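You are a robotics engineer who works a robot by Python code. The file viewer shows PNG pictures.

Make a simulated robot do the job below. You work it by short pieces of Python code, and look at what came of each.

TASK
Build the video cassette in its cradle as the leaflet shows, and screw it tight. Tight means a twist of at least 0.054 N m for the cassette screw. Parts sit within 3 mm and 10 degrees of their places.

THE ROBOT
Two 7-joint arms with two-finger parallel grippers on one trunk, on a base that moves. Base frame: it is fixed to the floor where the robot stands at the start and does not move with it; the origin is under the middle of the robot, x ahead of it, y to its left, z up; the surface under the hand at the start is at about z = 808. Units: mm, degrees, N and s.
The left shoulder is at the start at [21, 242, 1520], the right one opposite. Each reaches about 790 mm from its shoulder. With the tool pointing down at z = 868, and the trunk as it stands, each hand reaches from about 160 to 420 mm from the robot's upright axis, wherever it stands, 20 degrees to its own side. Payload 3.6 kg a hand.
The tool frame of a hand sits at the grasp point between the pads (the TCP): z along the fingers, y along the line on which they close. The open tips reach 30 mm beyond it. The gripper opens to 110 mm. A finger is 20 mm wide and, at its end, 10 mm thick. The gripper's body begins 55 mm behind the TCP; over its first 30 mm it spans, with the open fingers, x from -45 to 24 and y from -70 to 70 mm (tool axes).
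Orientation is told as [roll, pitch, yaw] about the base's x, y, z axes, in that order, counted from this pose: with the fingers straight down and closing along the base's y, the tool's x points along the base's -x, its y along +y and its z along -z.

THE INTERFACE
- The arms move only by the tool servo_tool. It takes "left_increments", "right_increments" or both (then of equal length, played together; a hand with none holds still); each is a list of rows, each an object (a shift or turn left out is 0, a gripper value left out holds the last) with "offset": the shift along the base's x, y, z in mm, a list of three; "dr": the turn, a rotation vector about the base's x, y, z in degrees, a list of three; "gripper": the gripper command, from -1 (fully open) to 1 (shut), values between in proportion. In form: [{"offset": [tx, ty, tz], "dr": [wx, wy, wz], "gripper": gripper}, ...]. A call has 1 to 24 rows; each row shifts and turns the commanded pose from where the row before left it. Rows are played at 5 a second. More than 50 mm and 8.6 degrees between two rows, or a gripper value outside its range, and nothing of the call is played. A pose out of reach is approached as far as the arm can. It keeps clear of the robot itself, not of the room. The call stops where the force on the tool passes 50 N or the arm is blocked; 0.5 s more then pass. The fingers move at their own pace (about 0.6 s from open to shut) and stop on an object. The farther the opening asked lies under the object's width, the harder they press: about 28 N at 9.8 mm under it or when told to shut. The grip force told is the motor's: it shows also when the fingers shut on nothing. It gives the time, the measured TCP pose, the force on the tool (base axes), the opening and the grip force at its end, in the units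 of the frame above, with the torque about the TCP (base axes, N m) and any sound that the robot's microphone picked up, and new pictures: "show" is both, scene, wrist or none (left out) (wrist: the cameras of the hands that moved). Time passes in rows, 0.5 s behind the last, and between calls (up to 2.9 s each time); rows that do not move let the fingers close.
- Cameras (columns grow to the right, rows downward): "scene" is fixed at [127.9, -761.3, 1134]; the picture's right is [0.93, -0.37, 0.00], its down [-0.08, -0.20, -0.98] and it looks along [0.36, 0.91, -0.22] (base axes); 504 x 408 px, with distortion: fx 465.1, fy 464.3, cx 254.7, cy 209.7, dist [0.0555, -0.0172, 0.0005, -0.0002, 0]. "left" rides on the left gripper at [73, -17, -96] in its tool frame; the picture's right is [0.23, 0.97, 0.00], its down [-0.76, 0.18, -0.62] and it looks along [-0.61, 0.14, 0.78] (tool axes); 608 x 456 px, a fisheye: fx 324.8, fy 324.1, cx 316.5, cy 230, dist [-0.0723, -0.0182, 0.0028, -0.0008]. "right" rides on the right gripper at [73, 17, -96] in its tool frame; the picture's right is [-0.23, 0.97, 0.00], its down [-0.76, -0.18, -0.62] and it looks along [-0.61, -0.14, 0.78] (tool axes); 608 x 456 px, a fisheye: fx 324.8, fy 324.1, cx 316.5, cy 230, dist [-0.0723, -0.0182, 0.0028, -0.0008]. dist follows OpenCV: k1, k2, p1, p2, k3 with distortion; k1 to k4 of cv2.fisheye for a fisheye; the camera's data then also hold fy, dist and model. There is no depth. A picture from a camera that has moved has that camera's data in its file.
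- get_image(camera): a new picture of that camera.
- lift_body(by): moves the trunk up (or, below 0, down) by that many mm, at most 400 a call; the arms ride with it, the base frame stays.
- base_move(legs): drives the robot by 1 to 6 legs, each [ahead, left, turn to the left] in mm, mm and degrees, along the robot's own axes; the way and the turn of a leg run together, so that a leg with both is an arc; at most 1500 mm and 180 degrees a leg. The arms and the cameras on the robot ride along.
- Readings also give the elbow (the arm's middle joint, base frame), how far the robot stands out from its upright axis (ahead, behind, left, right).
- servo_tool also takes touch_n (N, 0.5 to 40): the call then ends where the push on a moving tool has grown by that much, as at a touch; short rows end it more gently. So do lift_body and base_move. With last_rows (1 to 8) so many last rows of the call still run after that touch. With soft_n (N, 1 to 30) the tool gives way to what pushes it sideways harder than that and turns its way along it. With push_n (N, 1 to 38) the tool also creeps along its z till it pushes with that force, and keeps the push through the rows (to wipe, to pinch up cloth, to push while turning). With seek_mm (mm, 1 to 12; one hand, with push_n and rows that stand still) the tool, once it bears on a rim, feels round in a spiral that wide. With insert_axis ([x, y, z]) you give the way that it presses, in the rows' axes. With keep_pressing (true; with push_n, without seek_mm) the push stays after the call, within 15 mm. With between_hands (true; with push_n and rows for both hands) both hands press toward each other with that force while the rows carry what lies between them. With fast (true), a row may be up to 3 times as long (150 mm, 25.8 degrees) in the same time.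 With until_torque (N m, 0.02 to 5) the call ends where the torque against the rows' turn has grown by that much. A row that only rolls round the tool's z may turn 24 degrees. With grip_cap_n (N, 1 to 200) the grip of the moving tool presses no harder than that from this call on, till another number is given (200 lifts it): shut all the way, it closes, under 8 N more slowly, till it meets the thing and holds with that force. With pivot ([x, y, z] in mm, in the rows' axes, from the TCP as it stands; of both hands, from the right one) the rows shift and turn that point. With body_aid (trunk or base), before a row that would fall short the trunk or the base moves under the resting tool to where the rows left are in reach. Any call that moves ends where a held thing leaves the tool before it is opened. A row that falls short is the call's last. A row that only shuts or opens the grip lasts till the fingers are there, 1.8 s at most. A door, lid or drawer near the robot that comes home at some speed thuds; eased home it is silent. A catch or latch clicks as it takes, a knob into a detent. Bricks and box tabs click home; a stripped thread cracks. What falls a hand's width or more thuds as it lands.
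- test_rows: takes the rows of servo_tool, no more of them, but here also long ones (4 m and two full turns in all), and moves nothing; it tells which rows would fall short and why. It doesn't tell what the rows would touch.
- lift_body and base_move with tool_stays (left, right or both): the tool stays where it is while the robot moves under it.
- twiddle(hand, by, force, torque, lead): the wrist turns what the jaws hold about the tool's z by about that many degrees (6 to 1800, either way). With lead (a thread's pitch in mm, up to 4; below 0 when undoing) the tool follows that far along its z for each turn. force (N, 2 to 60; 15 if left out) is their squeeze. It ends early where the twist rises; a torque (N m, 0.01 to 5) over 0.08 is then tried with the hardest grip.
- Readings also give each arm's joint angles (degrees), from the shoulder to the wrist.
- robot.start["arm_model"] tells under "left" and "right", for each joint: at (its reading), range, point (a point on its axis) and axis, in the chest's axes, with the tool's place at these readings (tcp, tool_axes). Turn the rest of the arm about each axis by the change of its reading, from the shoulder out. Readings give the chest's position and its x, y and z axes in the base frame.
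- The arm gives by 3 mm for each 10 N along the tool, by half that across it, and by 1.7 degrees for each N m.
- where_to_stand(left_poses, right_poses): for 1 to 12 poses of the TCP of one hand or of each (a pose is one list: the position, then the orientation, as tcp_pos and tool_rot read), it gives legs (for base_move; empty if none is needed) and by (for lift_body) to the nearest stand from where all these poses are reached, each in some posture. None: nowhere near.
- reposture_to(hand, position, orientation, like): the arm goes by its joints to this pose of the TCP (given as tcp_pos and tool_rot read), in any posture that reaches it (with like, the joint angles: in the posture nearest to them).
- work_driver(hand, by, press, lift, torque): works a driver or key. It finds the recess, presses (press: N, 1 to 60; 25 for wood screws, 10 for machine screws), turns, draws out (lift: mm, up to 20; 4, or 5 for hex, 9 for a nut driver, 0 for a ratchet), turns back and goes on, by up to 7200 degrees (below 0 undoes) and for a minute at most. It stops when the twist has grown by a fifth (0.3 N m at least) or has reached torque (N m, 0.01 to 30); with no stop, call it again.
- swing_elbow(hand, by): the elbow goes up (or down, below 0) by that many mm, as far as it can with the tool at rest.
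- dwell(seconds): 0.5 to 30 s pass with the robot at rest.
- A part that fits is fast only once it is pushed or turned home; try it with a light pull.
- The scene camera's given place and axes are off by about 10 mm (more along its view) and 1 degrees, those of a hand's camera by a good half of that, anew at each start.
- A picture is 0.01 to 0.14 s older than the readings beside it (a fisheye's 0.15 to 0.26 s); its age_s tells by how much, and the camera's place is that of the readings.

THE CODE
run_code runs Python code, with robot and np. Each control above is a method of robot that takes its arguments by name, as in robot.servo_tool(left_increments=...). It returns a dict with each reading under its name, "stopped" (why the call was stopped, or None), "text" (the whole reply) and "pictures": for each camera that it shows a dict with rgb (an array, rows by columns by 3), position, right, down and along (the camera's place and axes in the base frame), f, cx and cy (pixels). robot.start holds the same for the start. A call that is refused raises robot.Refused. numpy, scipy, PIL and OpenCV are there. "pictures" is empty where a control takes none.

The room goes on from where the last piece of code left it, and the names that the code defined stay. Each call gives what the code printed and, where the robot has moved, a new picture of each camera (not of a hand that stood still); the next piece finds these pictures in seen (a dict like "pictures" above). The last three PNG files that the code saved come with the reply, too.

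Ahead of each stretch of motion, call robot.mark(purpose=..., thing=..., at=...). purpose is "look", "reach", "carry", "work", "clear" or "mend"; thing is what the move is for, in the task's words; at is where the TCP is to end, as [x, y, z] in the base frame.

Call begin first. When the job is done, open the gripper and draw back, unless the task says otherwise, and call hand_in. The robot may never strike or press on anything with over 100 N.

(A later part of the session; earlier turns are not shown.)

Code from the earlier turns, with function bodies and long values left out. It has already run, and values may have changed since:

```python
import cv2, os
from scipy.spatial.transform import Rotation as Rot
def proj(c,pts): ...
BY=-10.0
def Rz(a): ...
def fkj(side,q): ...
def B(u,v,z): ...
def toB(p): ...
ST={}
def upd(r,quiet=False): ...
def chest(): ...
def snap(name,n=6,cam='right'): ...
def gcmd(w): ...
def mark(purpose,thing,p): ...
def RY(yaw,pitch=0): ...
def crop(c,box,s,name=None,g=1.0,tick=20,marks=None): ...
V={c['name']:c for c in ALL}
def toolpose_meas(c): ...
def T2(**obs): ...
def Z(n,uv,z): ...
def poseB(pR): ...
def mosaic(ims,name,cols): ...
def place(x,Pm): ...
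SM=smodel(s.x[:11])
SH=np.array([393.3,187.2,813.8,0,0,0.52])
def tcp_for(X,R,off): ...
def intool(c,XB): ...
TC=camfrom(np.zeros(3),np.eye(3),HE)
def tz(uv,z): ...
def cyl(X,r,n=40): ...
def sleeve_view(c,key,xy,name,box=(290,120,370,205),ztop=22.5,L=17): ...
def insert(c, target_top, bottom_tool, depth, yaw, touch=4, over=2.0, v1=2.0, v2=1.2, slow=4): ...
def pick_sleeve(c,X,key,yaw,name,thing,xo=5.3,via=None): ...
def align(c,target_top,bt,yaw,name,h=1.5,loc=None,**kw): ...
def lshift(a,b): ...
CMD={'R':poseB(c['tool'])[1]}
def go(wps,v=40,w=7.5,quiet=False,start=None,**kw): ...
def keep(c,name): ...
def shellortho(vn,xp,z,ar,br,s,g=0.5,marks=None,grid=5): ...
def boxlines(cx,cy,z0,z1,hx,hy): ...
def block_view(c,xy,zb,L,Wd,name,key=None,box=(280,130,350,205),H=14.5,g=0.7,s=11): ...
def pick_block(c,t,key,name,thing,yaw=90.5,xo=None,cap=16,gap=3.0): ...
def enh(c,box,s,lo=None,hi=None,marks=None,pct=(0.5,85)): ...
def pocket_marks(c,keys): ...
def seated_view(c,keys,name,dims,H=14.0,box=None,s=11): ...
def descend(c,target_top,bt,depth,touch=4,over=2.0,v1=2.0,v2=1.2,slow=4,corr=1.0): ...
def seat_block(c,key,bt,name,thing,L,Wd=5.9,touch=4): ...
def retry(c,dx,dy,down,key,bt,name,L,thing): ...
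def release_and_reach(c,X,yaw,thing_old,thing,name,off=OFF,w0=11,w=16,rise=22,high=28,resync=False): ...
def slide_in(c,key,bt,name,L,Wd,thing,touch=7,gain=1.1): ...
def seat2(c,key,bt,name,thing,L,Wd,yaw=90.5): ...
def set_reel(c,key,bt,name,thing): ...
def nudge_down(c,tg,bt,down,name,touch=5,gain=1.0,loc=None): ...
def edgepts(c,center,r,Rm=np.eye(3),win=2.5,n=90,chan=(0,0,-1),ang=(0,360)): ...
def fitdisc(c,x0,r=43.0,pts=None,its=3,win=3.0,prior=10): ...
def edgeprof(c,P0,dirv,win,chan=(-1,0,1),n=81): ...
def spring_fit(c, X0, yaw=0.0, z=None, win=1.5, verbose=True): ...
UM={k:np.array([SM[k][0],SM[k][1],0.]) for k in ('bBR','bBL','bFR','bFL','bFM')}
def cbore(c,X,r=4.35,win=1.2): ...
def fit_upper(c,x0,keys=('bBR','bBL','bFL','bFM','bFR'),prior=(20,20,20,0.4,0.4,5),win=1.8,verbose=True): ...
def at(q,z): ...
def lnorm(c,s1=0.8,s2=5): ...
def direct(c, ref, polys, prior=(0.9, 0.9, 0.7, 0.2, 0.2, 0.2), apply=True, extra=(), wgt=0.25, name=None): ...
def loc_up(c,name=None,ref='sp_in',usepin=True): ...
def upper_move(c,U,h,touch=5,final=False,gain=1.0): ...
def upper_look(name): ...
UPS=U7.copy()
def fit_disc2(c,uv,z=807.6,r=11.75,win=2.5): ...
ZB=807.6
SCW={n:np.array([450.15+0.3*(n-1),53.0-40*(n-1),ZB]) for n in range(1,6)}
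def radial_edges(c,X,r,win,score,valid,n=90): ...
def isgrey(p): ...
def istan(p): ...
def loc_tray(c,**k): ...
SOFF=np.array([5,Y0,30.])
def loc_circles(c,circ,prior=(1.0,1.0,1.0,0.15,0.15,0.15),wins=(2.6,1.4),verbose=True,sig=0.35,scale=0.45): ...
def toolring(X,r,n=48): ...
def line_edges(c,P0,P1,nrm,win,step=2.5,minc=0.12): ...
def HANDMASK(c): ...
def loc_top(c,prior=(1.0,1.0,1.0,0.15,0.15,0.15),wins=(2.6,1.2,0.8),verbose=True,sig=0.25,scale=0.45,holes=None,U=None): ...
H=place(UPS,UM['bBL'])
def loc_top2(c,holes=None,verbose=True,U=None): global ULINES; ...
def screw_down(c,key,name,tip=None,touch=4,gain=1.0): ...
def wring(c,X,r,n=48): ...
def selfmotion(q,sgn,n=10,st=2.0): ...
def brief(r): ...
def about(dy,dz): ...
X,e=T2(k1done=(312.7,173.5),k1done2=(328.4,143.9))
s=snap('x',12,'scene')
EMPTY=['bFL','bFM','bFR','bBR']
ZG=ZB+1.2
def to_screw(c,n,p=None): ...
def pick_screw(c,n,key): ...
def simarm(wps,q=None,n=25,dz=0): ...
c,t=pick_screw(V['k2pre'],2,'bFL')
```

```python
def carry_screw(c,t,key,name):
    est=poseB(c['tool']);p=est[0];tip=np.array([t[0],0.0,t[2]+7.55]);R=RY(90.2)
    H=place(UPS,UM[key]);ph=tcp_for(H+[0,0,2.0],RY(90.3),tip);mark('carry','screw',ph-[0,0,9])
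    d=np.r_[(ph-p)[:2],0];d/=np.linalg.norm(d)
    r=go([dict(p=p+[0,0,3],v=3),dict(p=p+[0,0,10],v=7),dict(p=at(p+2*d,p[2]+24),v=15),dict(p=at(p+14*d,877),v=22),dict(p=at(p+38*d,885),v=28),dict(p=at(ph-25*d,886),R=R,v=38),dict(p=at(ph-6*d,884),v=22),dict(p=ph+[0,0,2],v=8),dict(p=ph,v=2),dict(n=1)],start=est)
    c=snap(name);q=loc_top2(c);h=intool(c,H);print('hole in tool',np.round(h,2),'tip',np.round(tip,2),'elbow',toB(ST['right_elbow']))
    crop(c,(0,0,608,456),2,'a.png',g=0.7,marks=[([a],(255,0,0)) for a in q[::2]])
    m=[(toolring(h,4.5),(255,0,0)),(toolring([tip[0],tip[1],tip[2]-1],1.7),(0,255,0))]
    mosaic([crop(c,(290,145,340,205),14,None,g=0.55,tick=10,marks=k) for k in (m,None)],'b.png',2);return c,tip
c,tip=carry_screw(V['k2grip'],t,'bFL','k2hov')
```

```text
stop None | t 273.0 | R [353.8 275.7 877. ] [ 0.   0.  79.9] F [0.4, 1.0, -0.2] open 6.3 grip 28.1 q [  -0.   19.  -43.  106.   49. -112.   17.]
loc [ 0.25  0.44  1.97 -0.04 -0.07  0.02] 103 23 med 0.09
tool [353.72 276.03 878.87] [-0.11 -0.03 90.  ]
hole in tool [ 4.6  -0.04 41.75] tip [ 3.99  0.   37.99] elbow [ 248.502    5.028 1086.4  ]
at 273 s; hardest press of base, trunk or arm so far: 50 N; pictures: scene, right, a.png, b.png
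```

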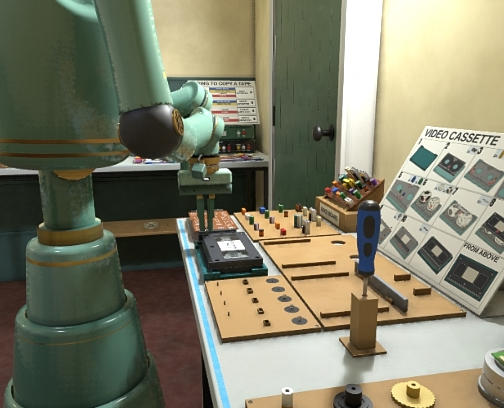

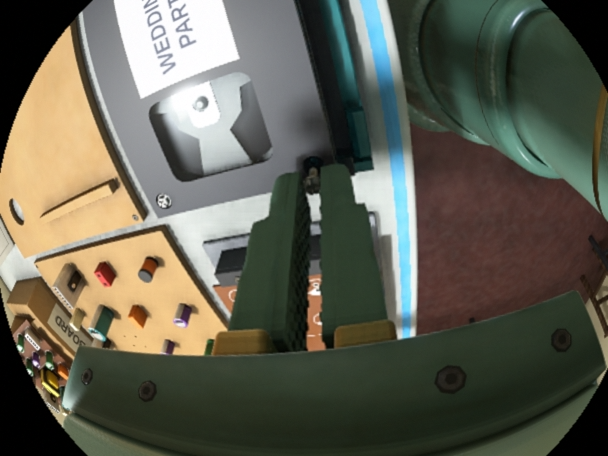

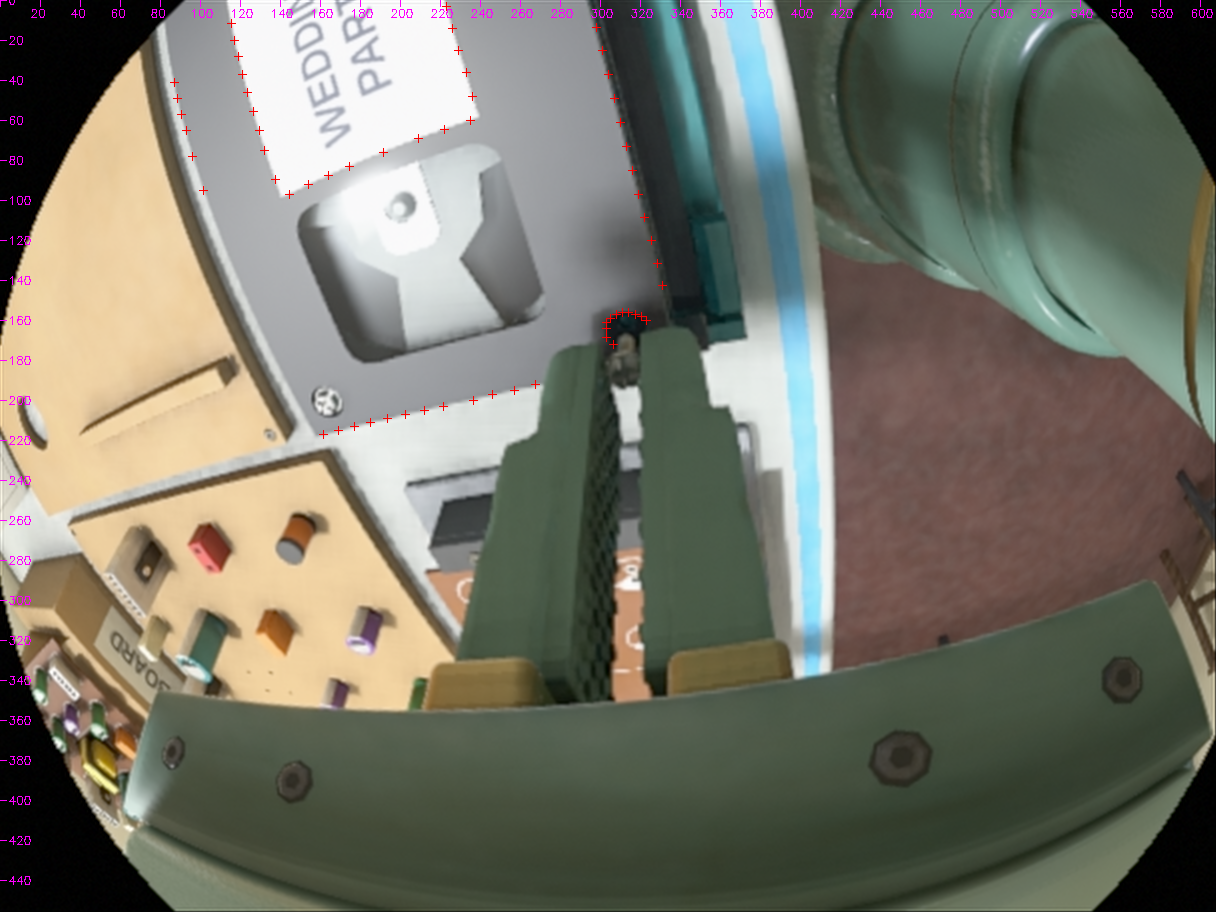

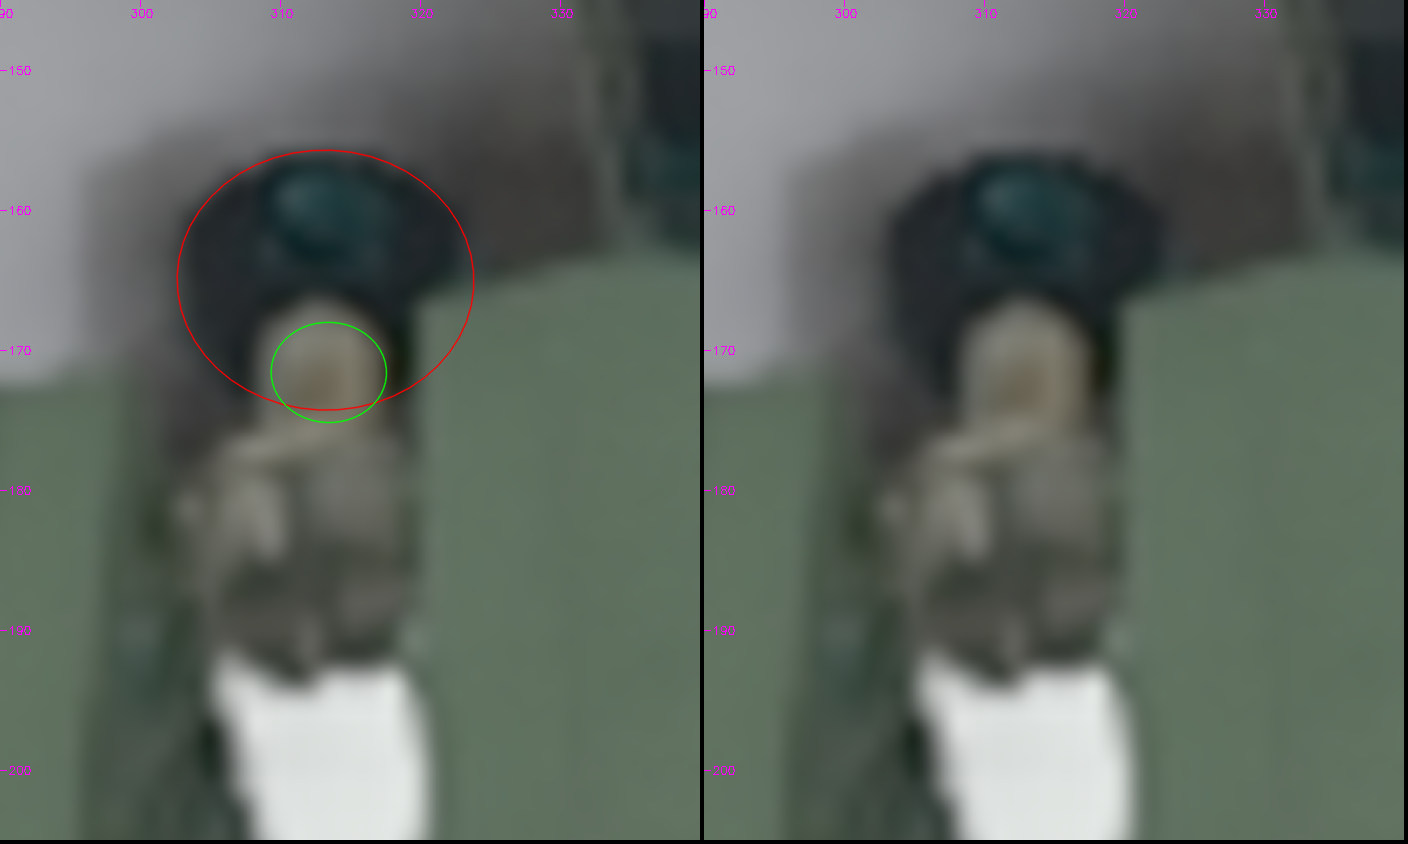

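```python
def tip_from(row,col,z): 
    # shank end silhouette: row 167.3 and column 313.2 belong to (4.5,0,38)
    row0=proj(TC,np.array([4.5,0,z]))[1]-proj(TC,np.array([4.5,0,38.]))[1]+167.3
    X=tz(proj(TC,np.array([4.5,0,z]))+np.array([col-313.2,row-row0]),z);return X
tip=tip_from(166.2,312.9,38.0);print(tip)
X,e=T2(k1done=(312.7,173.5),k1done2=(328.4,143.9),k2hov=(163.3,200.7));print(X-place(UPS,UM['bBL']),e)
c=screw_down(V['k2hov'],'bFL','k2in',tip=tip,touch=4)
```

```text
[ 5.036 -0.008 38.   ]
[-0.577 -0.182  0.303] [array([0. , 0.3]), array([0.3, 0.7]), array([ 0.8, -0.1])]
shift [  0.05   0.44 -11.45]
stop stopped in row 8 (right hand): the force on the tool changed by as much as was asked; the commanded pose now lies on the row's line, as far along as the tool got | t 275.1 | R [352.7 276.4 871.1] [ 0.  -0.1 79.9] F [-0.4, -0.1, 1.3] open 6.3 grip 27.8 q [  -0.   19.  -43.  105.   48. -110.   16.]
loc [ 0.63 -0.39  0.84 -0.07 -0.04  0.05] 87 0 med 0.07
tool [353.25 276.32 870.46] [-0.05 -0.06 90.03]
hole in tool [ 4.91 -0.56 33.34] [-0.4, -0.1, 1.3] [0.01, 0.0, 0.0]
at 275 s; hardest press of base, trunk or arm so far: 50 N; pictures: scene, right, b.png
```

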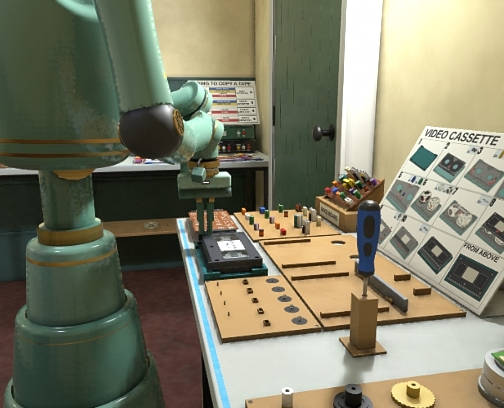

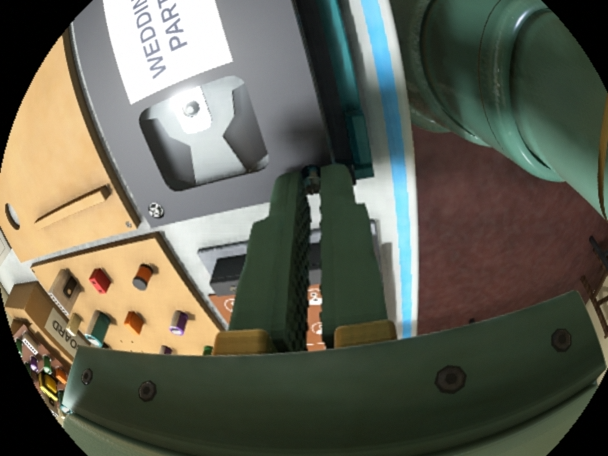

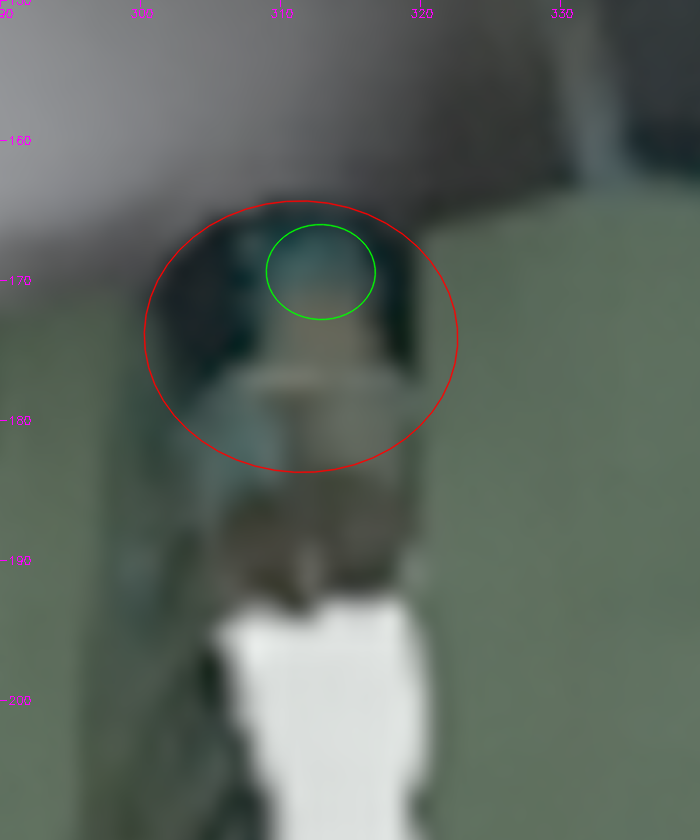

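```python
c=screw_down(V['k2in'],'bFL','k2in2',tip=tip,touch=5)
```

```text
shift [ 0.55  0.13 -3.04]
stop stopped in row 6 (right hand): the force on the tool changed by as much as was asked; the commanded pose now lies on the row's line, as far along as the tool got | t 277.0 | R [353.1 276.  869.7] [ 0.  -0.1 79.9] F [-1.3, 0.5, 1.5] open 6.3 grip 28.2 q [   0.   19.  -43.  105.   48. -110.   16.]
loc [ 0.85  0.07  1.03 -0.07 -0.03  0.07] 88 0 med 0.09
tool [354.34 276.29 870.39] [-0.08  0.   90.03]
hole in tool [ 4.85  0.55 33.27] [-1.3, 0.5, 1.5] [0.0, 0.01, -0.01]
at 277 s; hardest press of base, trunk or arm so far: 50 N; pictures: scene, b.png
```

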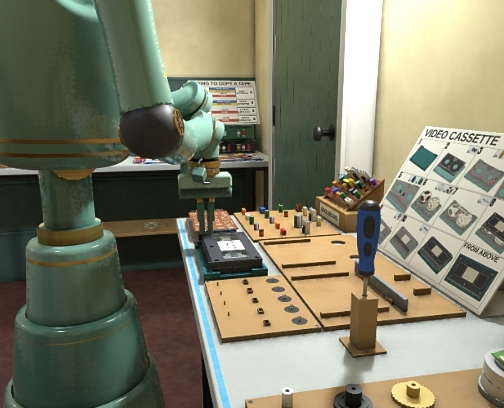

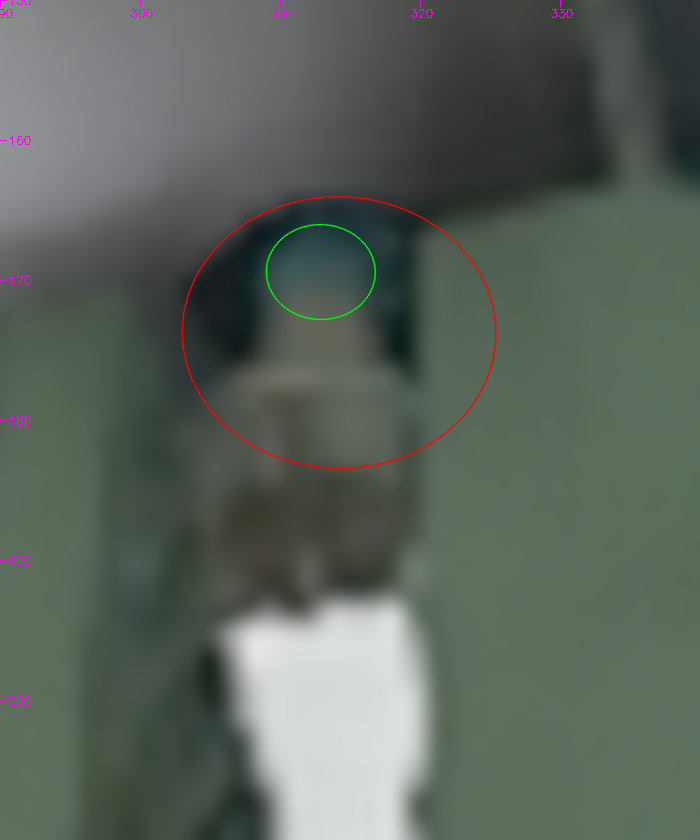

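```python
def wiggle(c,key,name,tip,rad=(0.45,0.8),push=3,n=10):
    H=place(UPS,UM[key]);est=poseB(c['tool']);p1=tcp_for(H,est[1],[tip[0],tip[1],30.3]);p0=np.r_[p1[:2],est[0][2]]
    mark('carry','screw',p1);a0=np.arctan2(*(est[0]-p0)[1::-1])
    w=[dict(p=p0+np.interp(i,[0,n-1],rad)*np.array([np.cos(a0+(i+1)*2*np.pi/6),np.sin(a0+(i+1)*2*np.pi/6),0])) for i in range(n)]+[dict(p=p0),dict(n=1)]
    r=go(w,start=est,push_n=push)
    c=snap(name);q=loc_top2(c,holes=[k for k in EMPTY if k!=key]);h=intool(c,H);print('hole in tool',np.round(h,2),ST['right_ft_force'],ST['right_torque'])
    if 'sound' in r['text'] or r['stopped']: brief(r)
    crop(c,(290,150,340,210),14,'b.png',g=0.55,tick=10,marks=[(toolring(h,4.5),(255,0,0)),(toolring([tip[0],tip[1],37],1.6),(0,255,0))]);return c,h
c,h=wiggle(V['k2in2'],'bFL','k2in3',np.array([4.85,0,38.3]))
```

```text
stop None | t 279.5 | R [351.  276.5 870. ] [ 0.  -0.1 79.9] F [0.3, 0.3, 4.3] open 6.3 grip 28.4 q [  -0.   19.  -43.  105.   48. -110.   16.]
loc [ 1.28 -0.18  1.06 -0.07 -0.06  0.13] 92 0 med 0.08
tool [353.11 276.3  870.4 ] [-0.13 -0.06 90.05]
hole in tool [ 4.9  -0.66 33.28] [0.3, 0.3, 4.3] [-0.01, -0.02, -0.01]
at 280 s; hardest press of base, trunk or arm so far: 50 N; pictures: scene, b.png
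```

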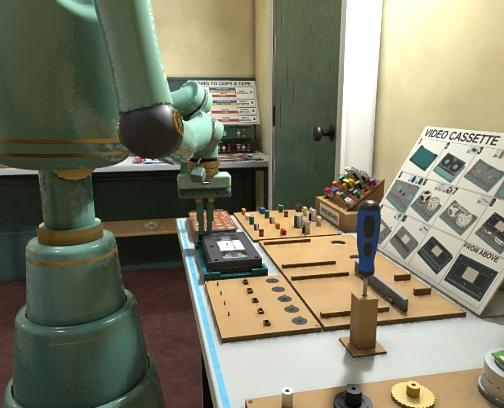

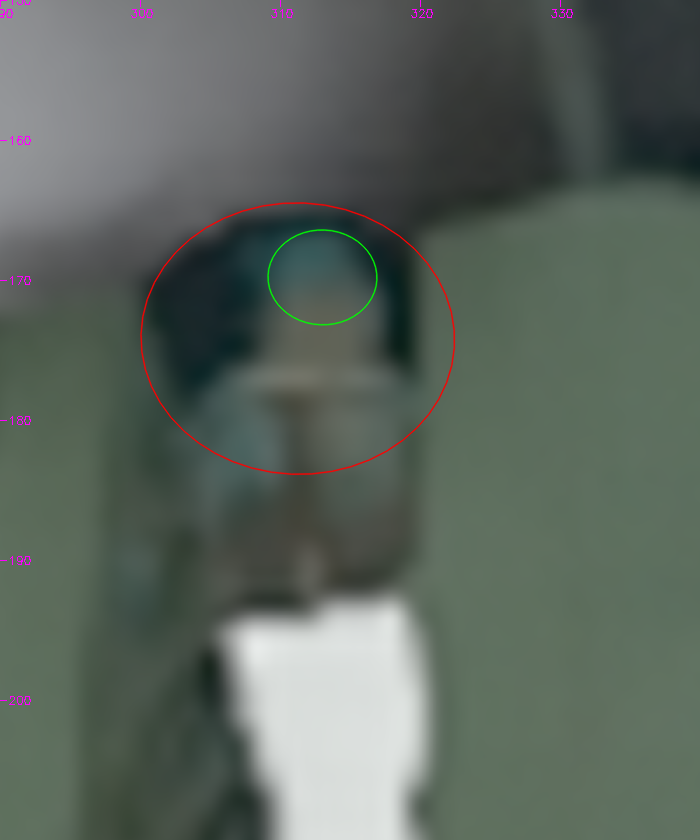

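```python
Hb=place(UPS,UM['bBL']);ims=[]
def zoomB(c,X,half=7,s=26,g=0.7):
    a=np.linspace(half,-half,int(2*half*s));pts=np.stack(np.broadcast_arrays(X[0]+a[:,None],X[1]+a[None,:],X[2]+0*a[:,None]),-1)@Rz(BY).T
    m=proj(c,pts).astype(np.float32);f=cv2.remap(np.asarray(c['f32'],np.float32),m[...,0],m[...,1],cv2.INTER_LANCZOS4);f=np.maximum(f,0)**g;lo,hi=np.percentile(f,[0.5,99.8])
    im=np.clip((f-lo)/(hi-lo)*255,0,255).astype(np.uint8);cv2.drawMarker(im,(len(a)//2,len(a)//2),(255,0,0),cv2.MARKER_CROSS,11,1);return im
for k,dz in (('k1in2',8.3),('k1turn',6),('k1done',1.5),('k1done2',1.5),('k2hov',1.5),('k2in3',1.5)): ims.append(zoomB(V[k],Hb+[0,0,dz]))
mosaic(ims,'a.png',3)
ims=[zoomB(V[k],place(UPS,UM[h])-[0,0,5.3],half=5,s=36) for k,h in (('up_rel','bBR'),('up_done','bBR'),('up_done','bFM'),('k1hov','bBL'),('k2hov','bFL'),('k1done2','bFL'),('k1done','bFL'),('k1hov','bFL'))]
mosaic(ims,'b.png',4)
mosaic([zoomB(V[k],place(SH,SM[h]),half=5,s=36) for k,h in (('e_low','bBR'),('e_low','bFR'),('sp_in','bBR'),('e_rel','bBR'))],'c.png',4)
```

```text
at 280 s; hardest press of base, trunk or arm so far: 50 N; pictures: a.png, b.png, c.png
```

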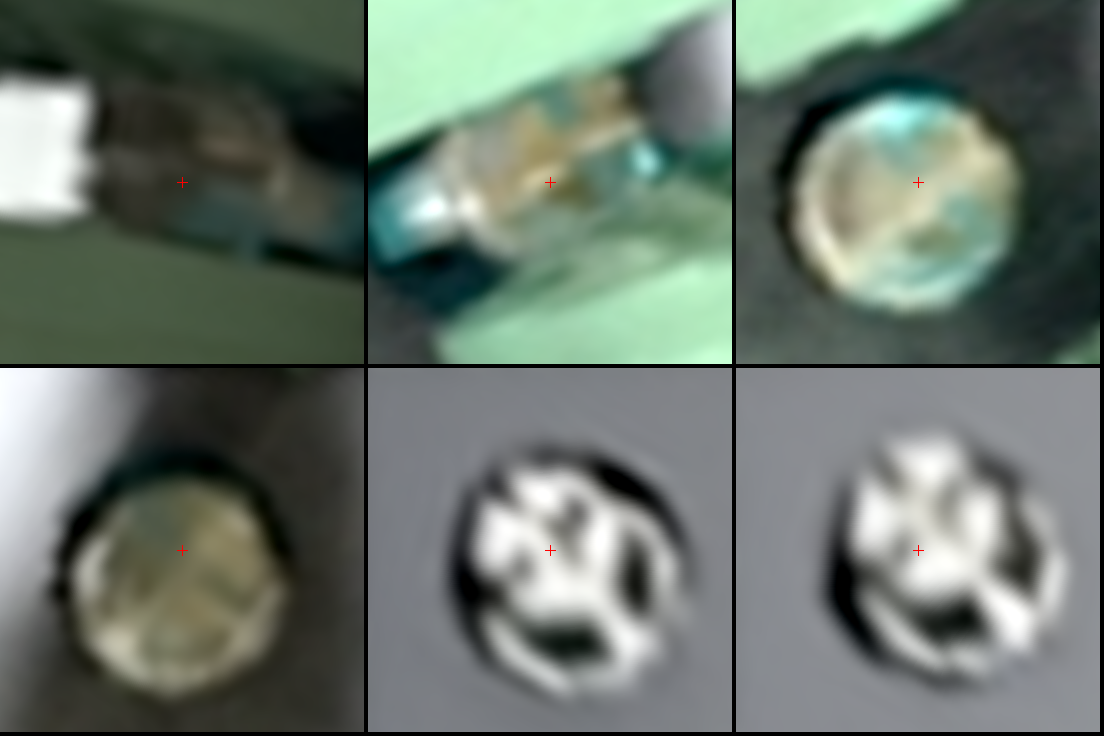

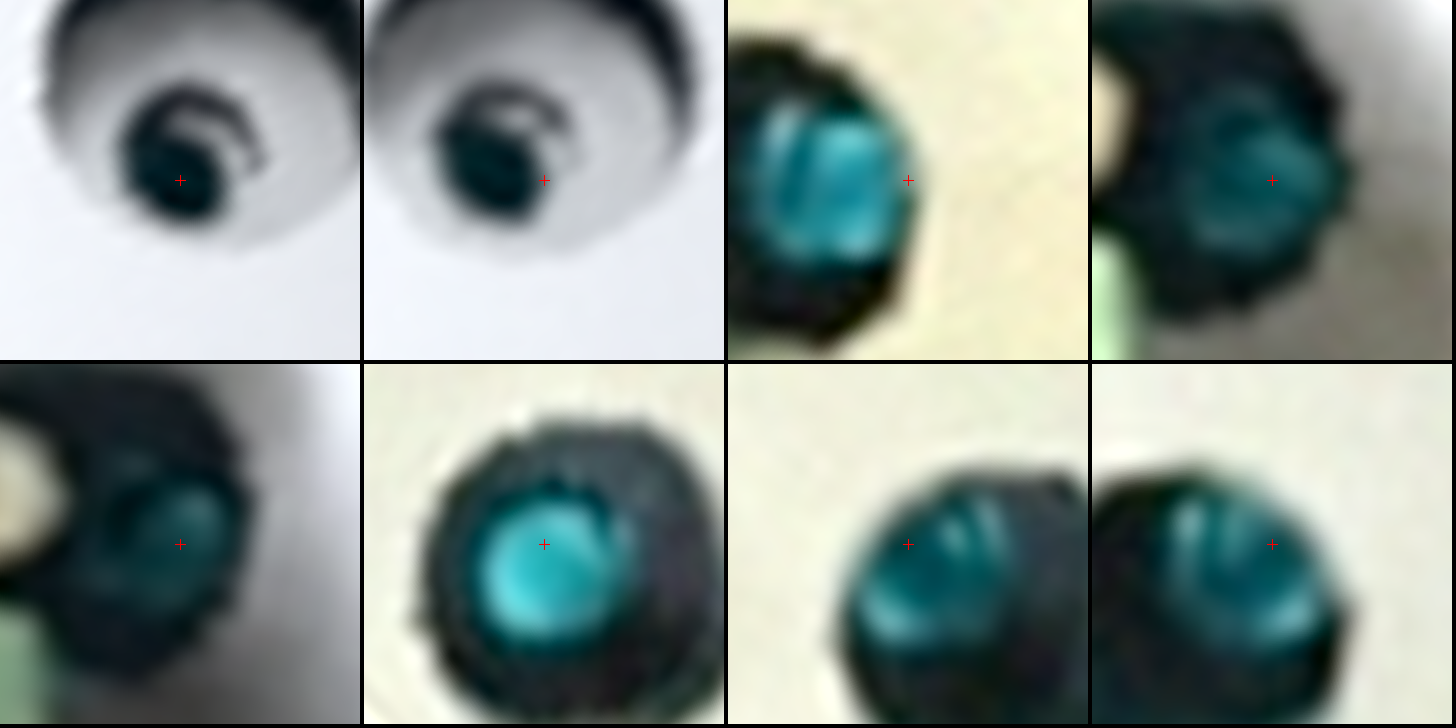

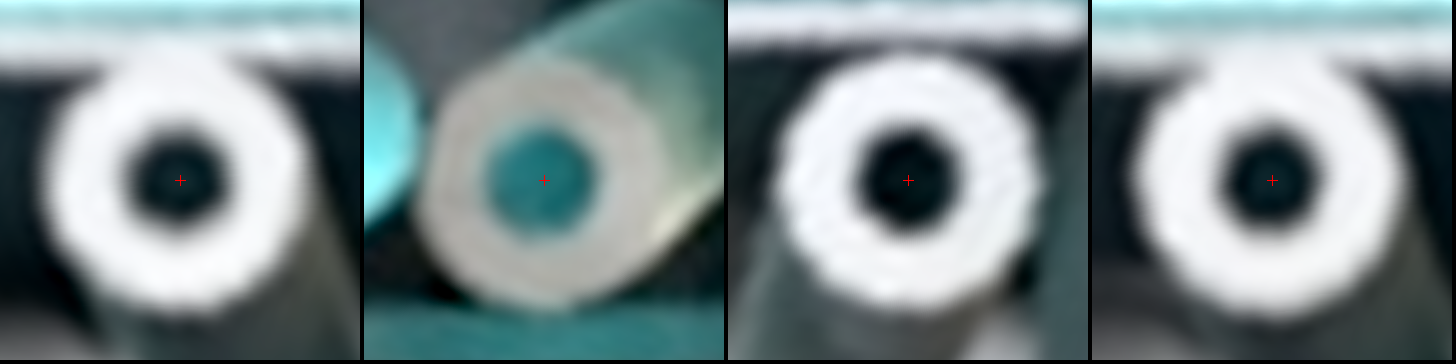

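```python
def seek_screw(c,key,name,seek=1.5,push=5):
    H=place(UPS,UM[key]);est=poseB(c['tool']);mark('carry','screw',np.r_[est[0][:2],H[2]+30.3])
    r=upd(robot.servo_tool(right_increments=[{}],push_n=push,seek_mm=seek));brief(r)
    c=snap(name);q=loc_top2(c,holes=[k for k in EMPTY if k!=key]);h=intool(c,H);print('hole in tool',np.round(h,2),ST['right_ft_force'],ST['right_torque'])
    crop(c,(290,150,340,210),14,'b.png',g=0.55,tick=10,marks=[(toolring(h,4.5),(255,0,0))]);return c,h
c,h=seek_screw(V['k2in3'],'bFL','k2in4')
```

```text
stop None | t 296.1 | R [352.4 275.9 865.8] [ 0.   0.4 81.1] F [-0.2, 0.9, 4.6] open 6.3 grip 27.8 q [   0.   19.  -44.  104.   48. -110.   15.]
['time: 296.1', 'right_tcp_pos: [395.0, 210.5, 865.8]', 'right_tool_rot: [0.0, 0.4, 81.1]', 'right_ft_force: [-0.2, 0.9, 4.6]', 'right_mean force: [-0.33, -0.26, 4.81]', 'right_torque: [0.03, 0.01, 0.0]', 'right_opening: 6.3', 'right_finger_force: 27.8', 'right_joint angles: [0.2, 18.8, -43.7, 103.9, 47.8, -109.7, 14.8]', 'right_elbow: [249.6, -33.2, 1088.3]', "right joints allow a turn about the tool's z of: [90.0, -240.0]", 'the right tool went since the first touch: [0.4, -0.9, -3.1]', 'hardest press of base, trunk or arm so far: 50 N', 'stops so far: 2']
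loc [ 0.73 -0.31  1.29 -0.01 -0.02 -0.09] 93 0 med 0.1
tool [353.87 275.68 867.02] [-0.05  0.4  91.01]
hole in tool [ 4.03  0.12 29.93] [-0.2, 0.9, 4.6] [0.03, 0.01, 0.0]
at 296 s; hardest press of base, trunk or arm so far: 50 N; pictures: scene, right, b.png
```

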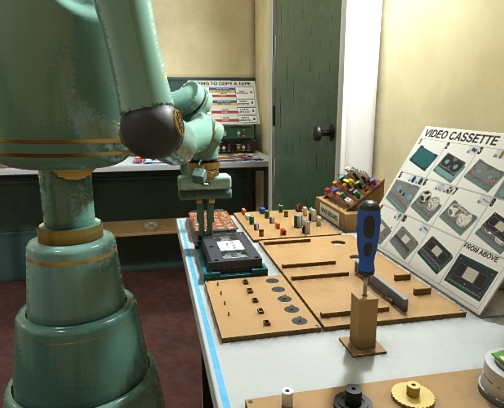

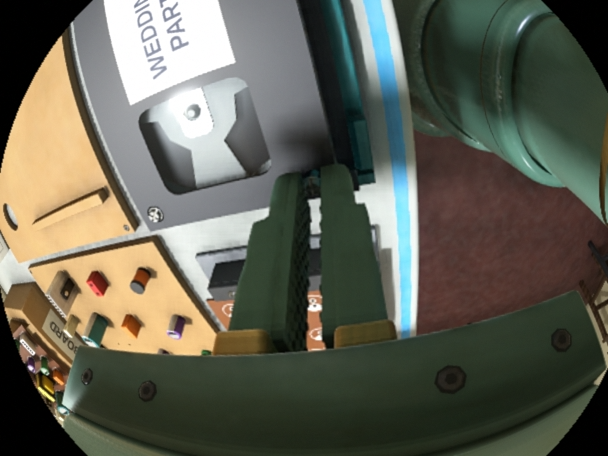

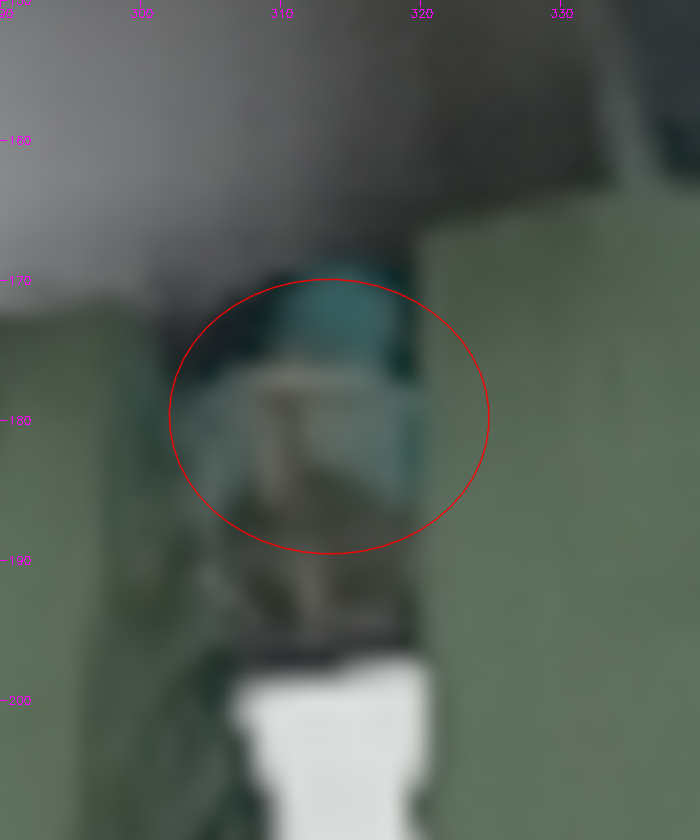

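```python
def leave_screw(c,key,name):
    est=poseB(c['tool']);p=est[0];CMD['R']=poseB(toolpose_meas(c))[1];H=place(UPS,UM[key]);mark('clear','screw',p+[0,0,12])
    r=go([dict(p=p+[0,0,1.0],g=gcmd(15)),dict(n=1),dict(p=p+[0,0,5],v=5),dict(p=p+[0,0,13],v=10)],start=est,quiet=True)
    if key in EMPTY: EMPTY.remove(key)
    c=snap(name);loc_top2(c);q0=proj(c,B(*H))
    crop(c,(q0[0]-25,q0[1]-25,q0[0]+25,q0[1]+30),12,'c.png',g=0.6,tick=10,marks=[(wring(c,H,4.5),(255,0,0))]);return c
c=leave_screw(V['k2in4'],'bFL','k2done')
c=to_screw(c,3)
crop(c,(180,20,460,300),3,'a.png',g=0.8)
```

```text
loc [ 1.99 -0.1  -0.17 -0.03  0.    0.03] 107 0 med 0.07
tool [354.51 275.84 877.7 ] [-0.03  0.34 90.14]
stop None | t 300.3 | R [448.8 -21.6 846.2] [ 0.  -0.1 79.1] F [-0.1, -0.5, -0.4] open 14.3 grip 0.0 q [-20.  58. -22.  97.  64. -66. -25.]
loc [ 0.6   0.02  0.61  0.03 -0.01  0.01] 257 med 0.11
tool [449.21 -21.32 845.5 ] [ 0.04 -0.06 89.13]
[450.465 -22.002 844.8  ] [ 5.695 -1.654 37.895] elbow [ 279.359 -175.151 1212.9  ]
at 300 s; hardest press of base, trunk or arm so far: 50 N; pictures: scene, right, c.png, a.png
```

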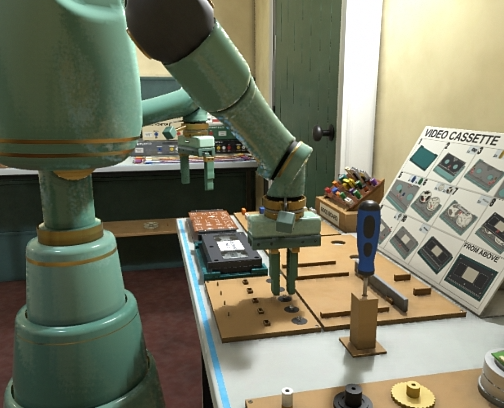

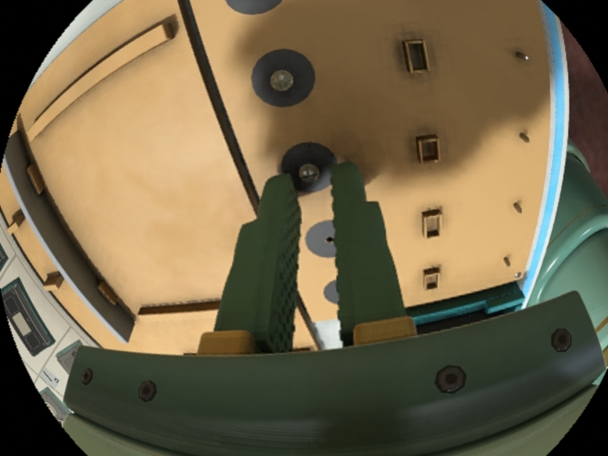

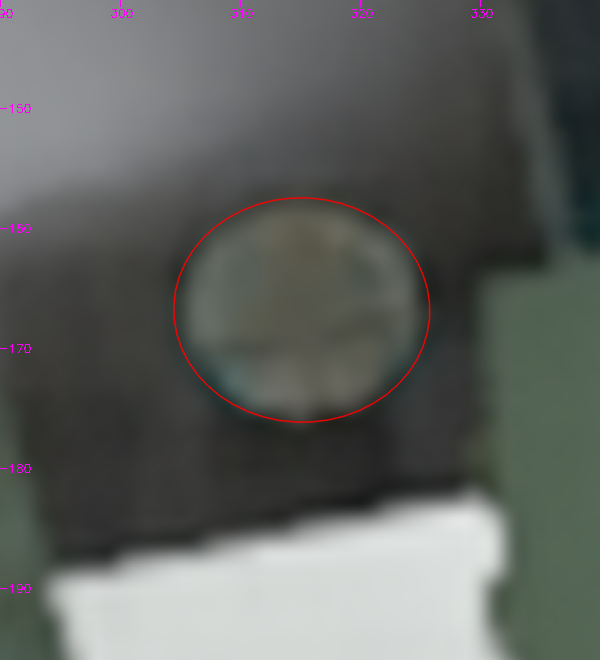

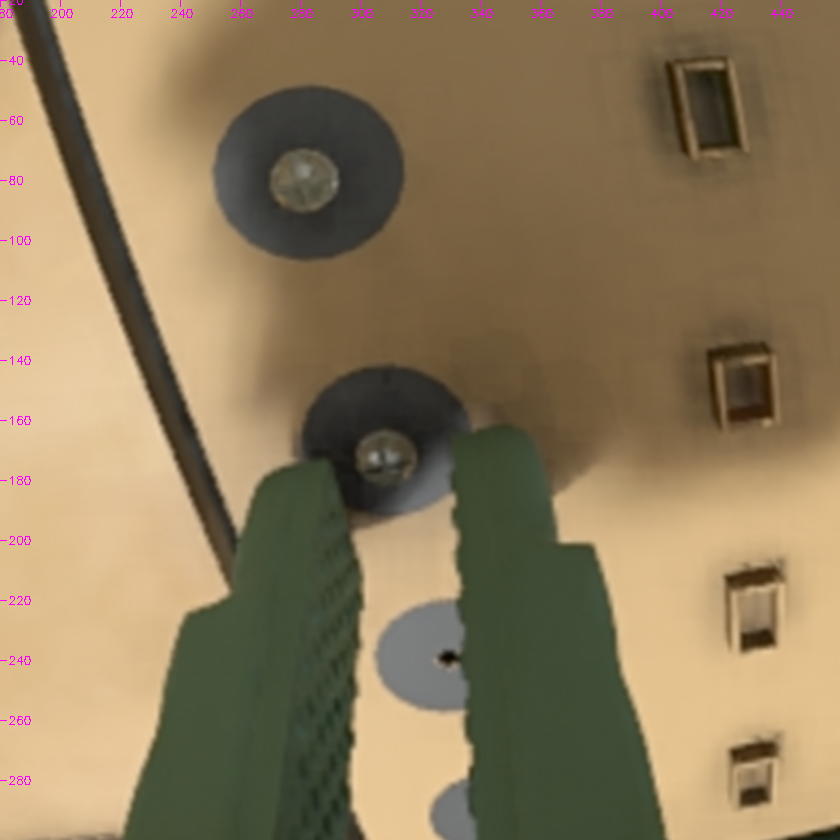

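```python
CMD['R']=poseB(toolpose_meas(V['k3pre']))[1]
c,t=pick_screw(V['k3pre'],3,'bFM')
crop(c,(285,145,345,215),11,'c.png',g=0.55,tick=10)
assert 5.5<ST['right_opening']<7.5
c,tip=carry_screw(c,t,'bFM','k3hov')
```

```text
stop None | t 301.9 | R [449.9 -23.1 839.2] [ 0.1 -0.1 79.1] F [0.1, -0.1, 0.1] open 6.4 grip 27.6 q [-18.  56. -23.  95.  64. -65. -26.]
loc [ 1.29  1.   -0.19  0.01 -0.01  0.01] 163 med 0.11
tool [450.67 -21.73 837.94] [ 0.15 -0.05 89.19]
board hole in tool [ 5.29 -0.24 30.33]
stop None | t 304.8 | R [355.8 191.  878.4] [-0.1 -0.4 80.3] F [0.2, 0.5, 0.8] open 6.4 grip 28.5 q [  -8.   33.  -38.  115.   51. -103.   12.]
loc [ 1.41  0.11  1.74 -0.11 -0.05  0.03] 102 53 med 0.14
tool [357.55 191.23 878.64] [-0.13 -0.24 90.26]
hole in tool [ 4.44  1.57 41.47] tip [ 5.29  0.   37.88] elbow [ 246.707  -75.202 1120.4  ]
at 305 s; hardest press of base, trunk or arm so far: 50 N; pictures: scene, right, c.png, a.png, b.png
```

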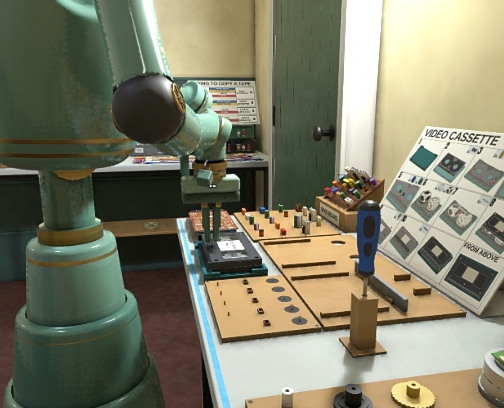

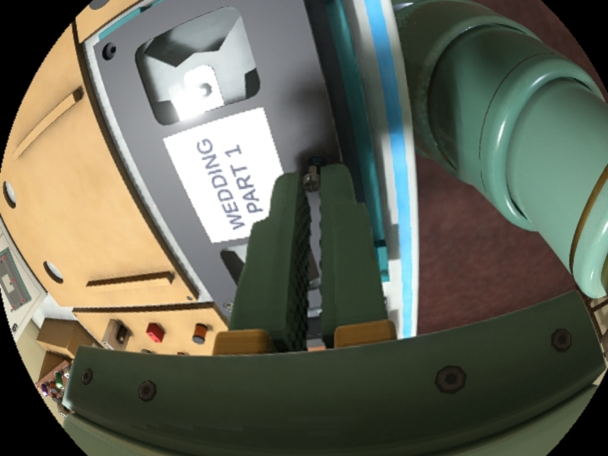

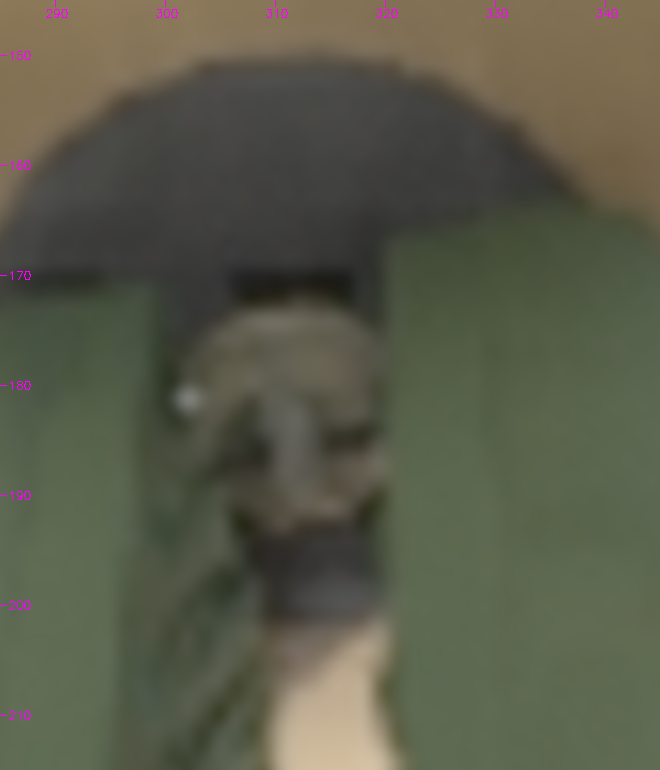

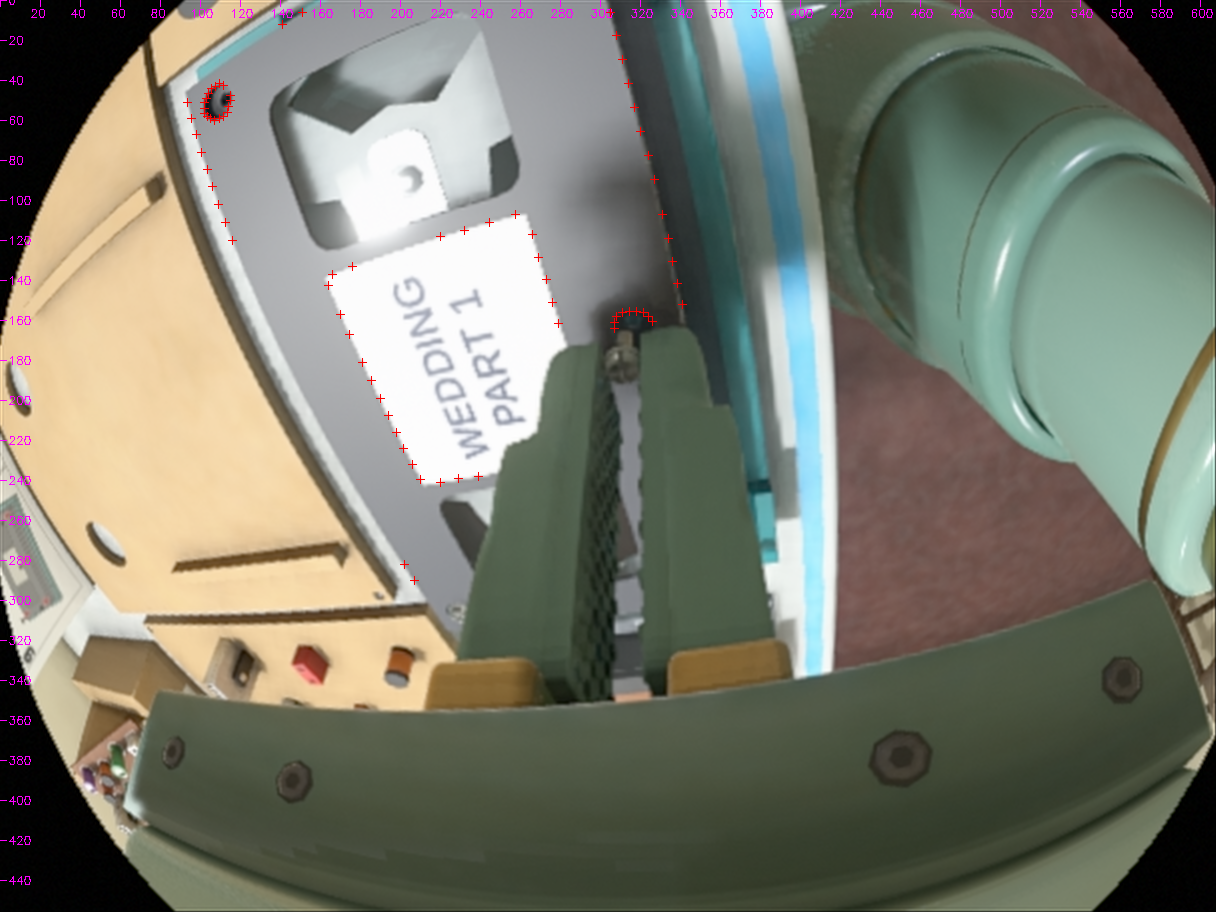

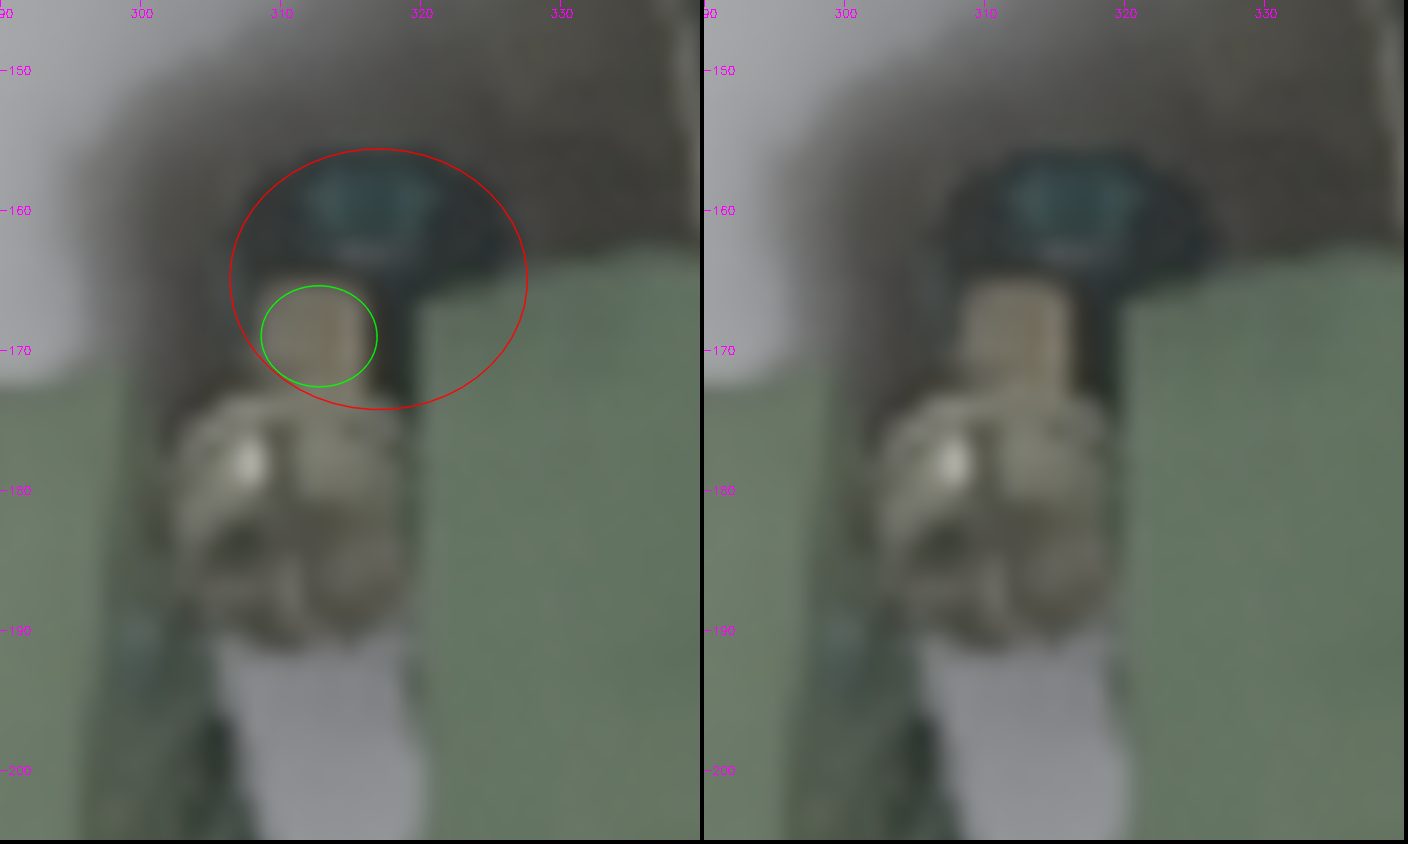

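```python
tip=np.array([5.25,-0.25,37.9])
c=screw_down(V['k3hov'],'bFM','k3in',tip=tip,touch=4,gain=0.9)
```

```text
shift [ -1.62   0.77 -11.17]
stop stopped in row 9 (right hand): the force on the tool changed by as much as was asked; the commanded pose now lies on the row's line, as far along as the tool got | t 307.1 | R [354.5 192.4 869.8] [-0.1 -0.5 80.2] F [-0.1, 0.2, 1.0] open 6.4 grip 28.4 q [  -8.   33.  -39.  113.   49. -101.   11.]
loc [ 1.5  -0.19  0.6  -0.15 -0.02  0.12] 96 38 med 0.1
tool [355.9  192.62 869.4 ] [-0.18 -0.26 90.3 ]
hole in tool [ 5.81 -0.06 32.22] [-0.1, 0.2, 1.0] [-0.02, -0.04, -0.04]
at 307 s; hardest press of base, trunk or arm so far: 50 N; pictures: scene, right, b.png
```

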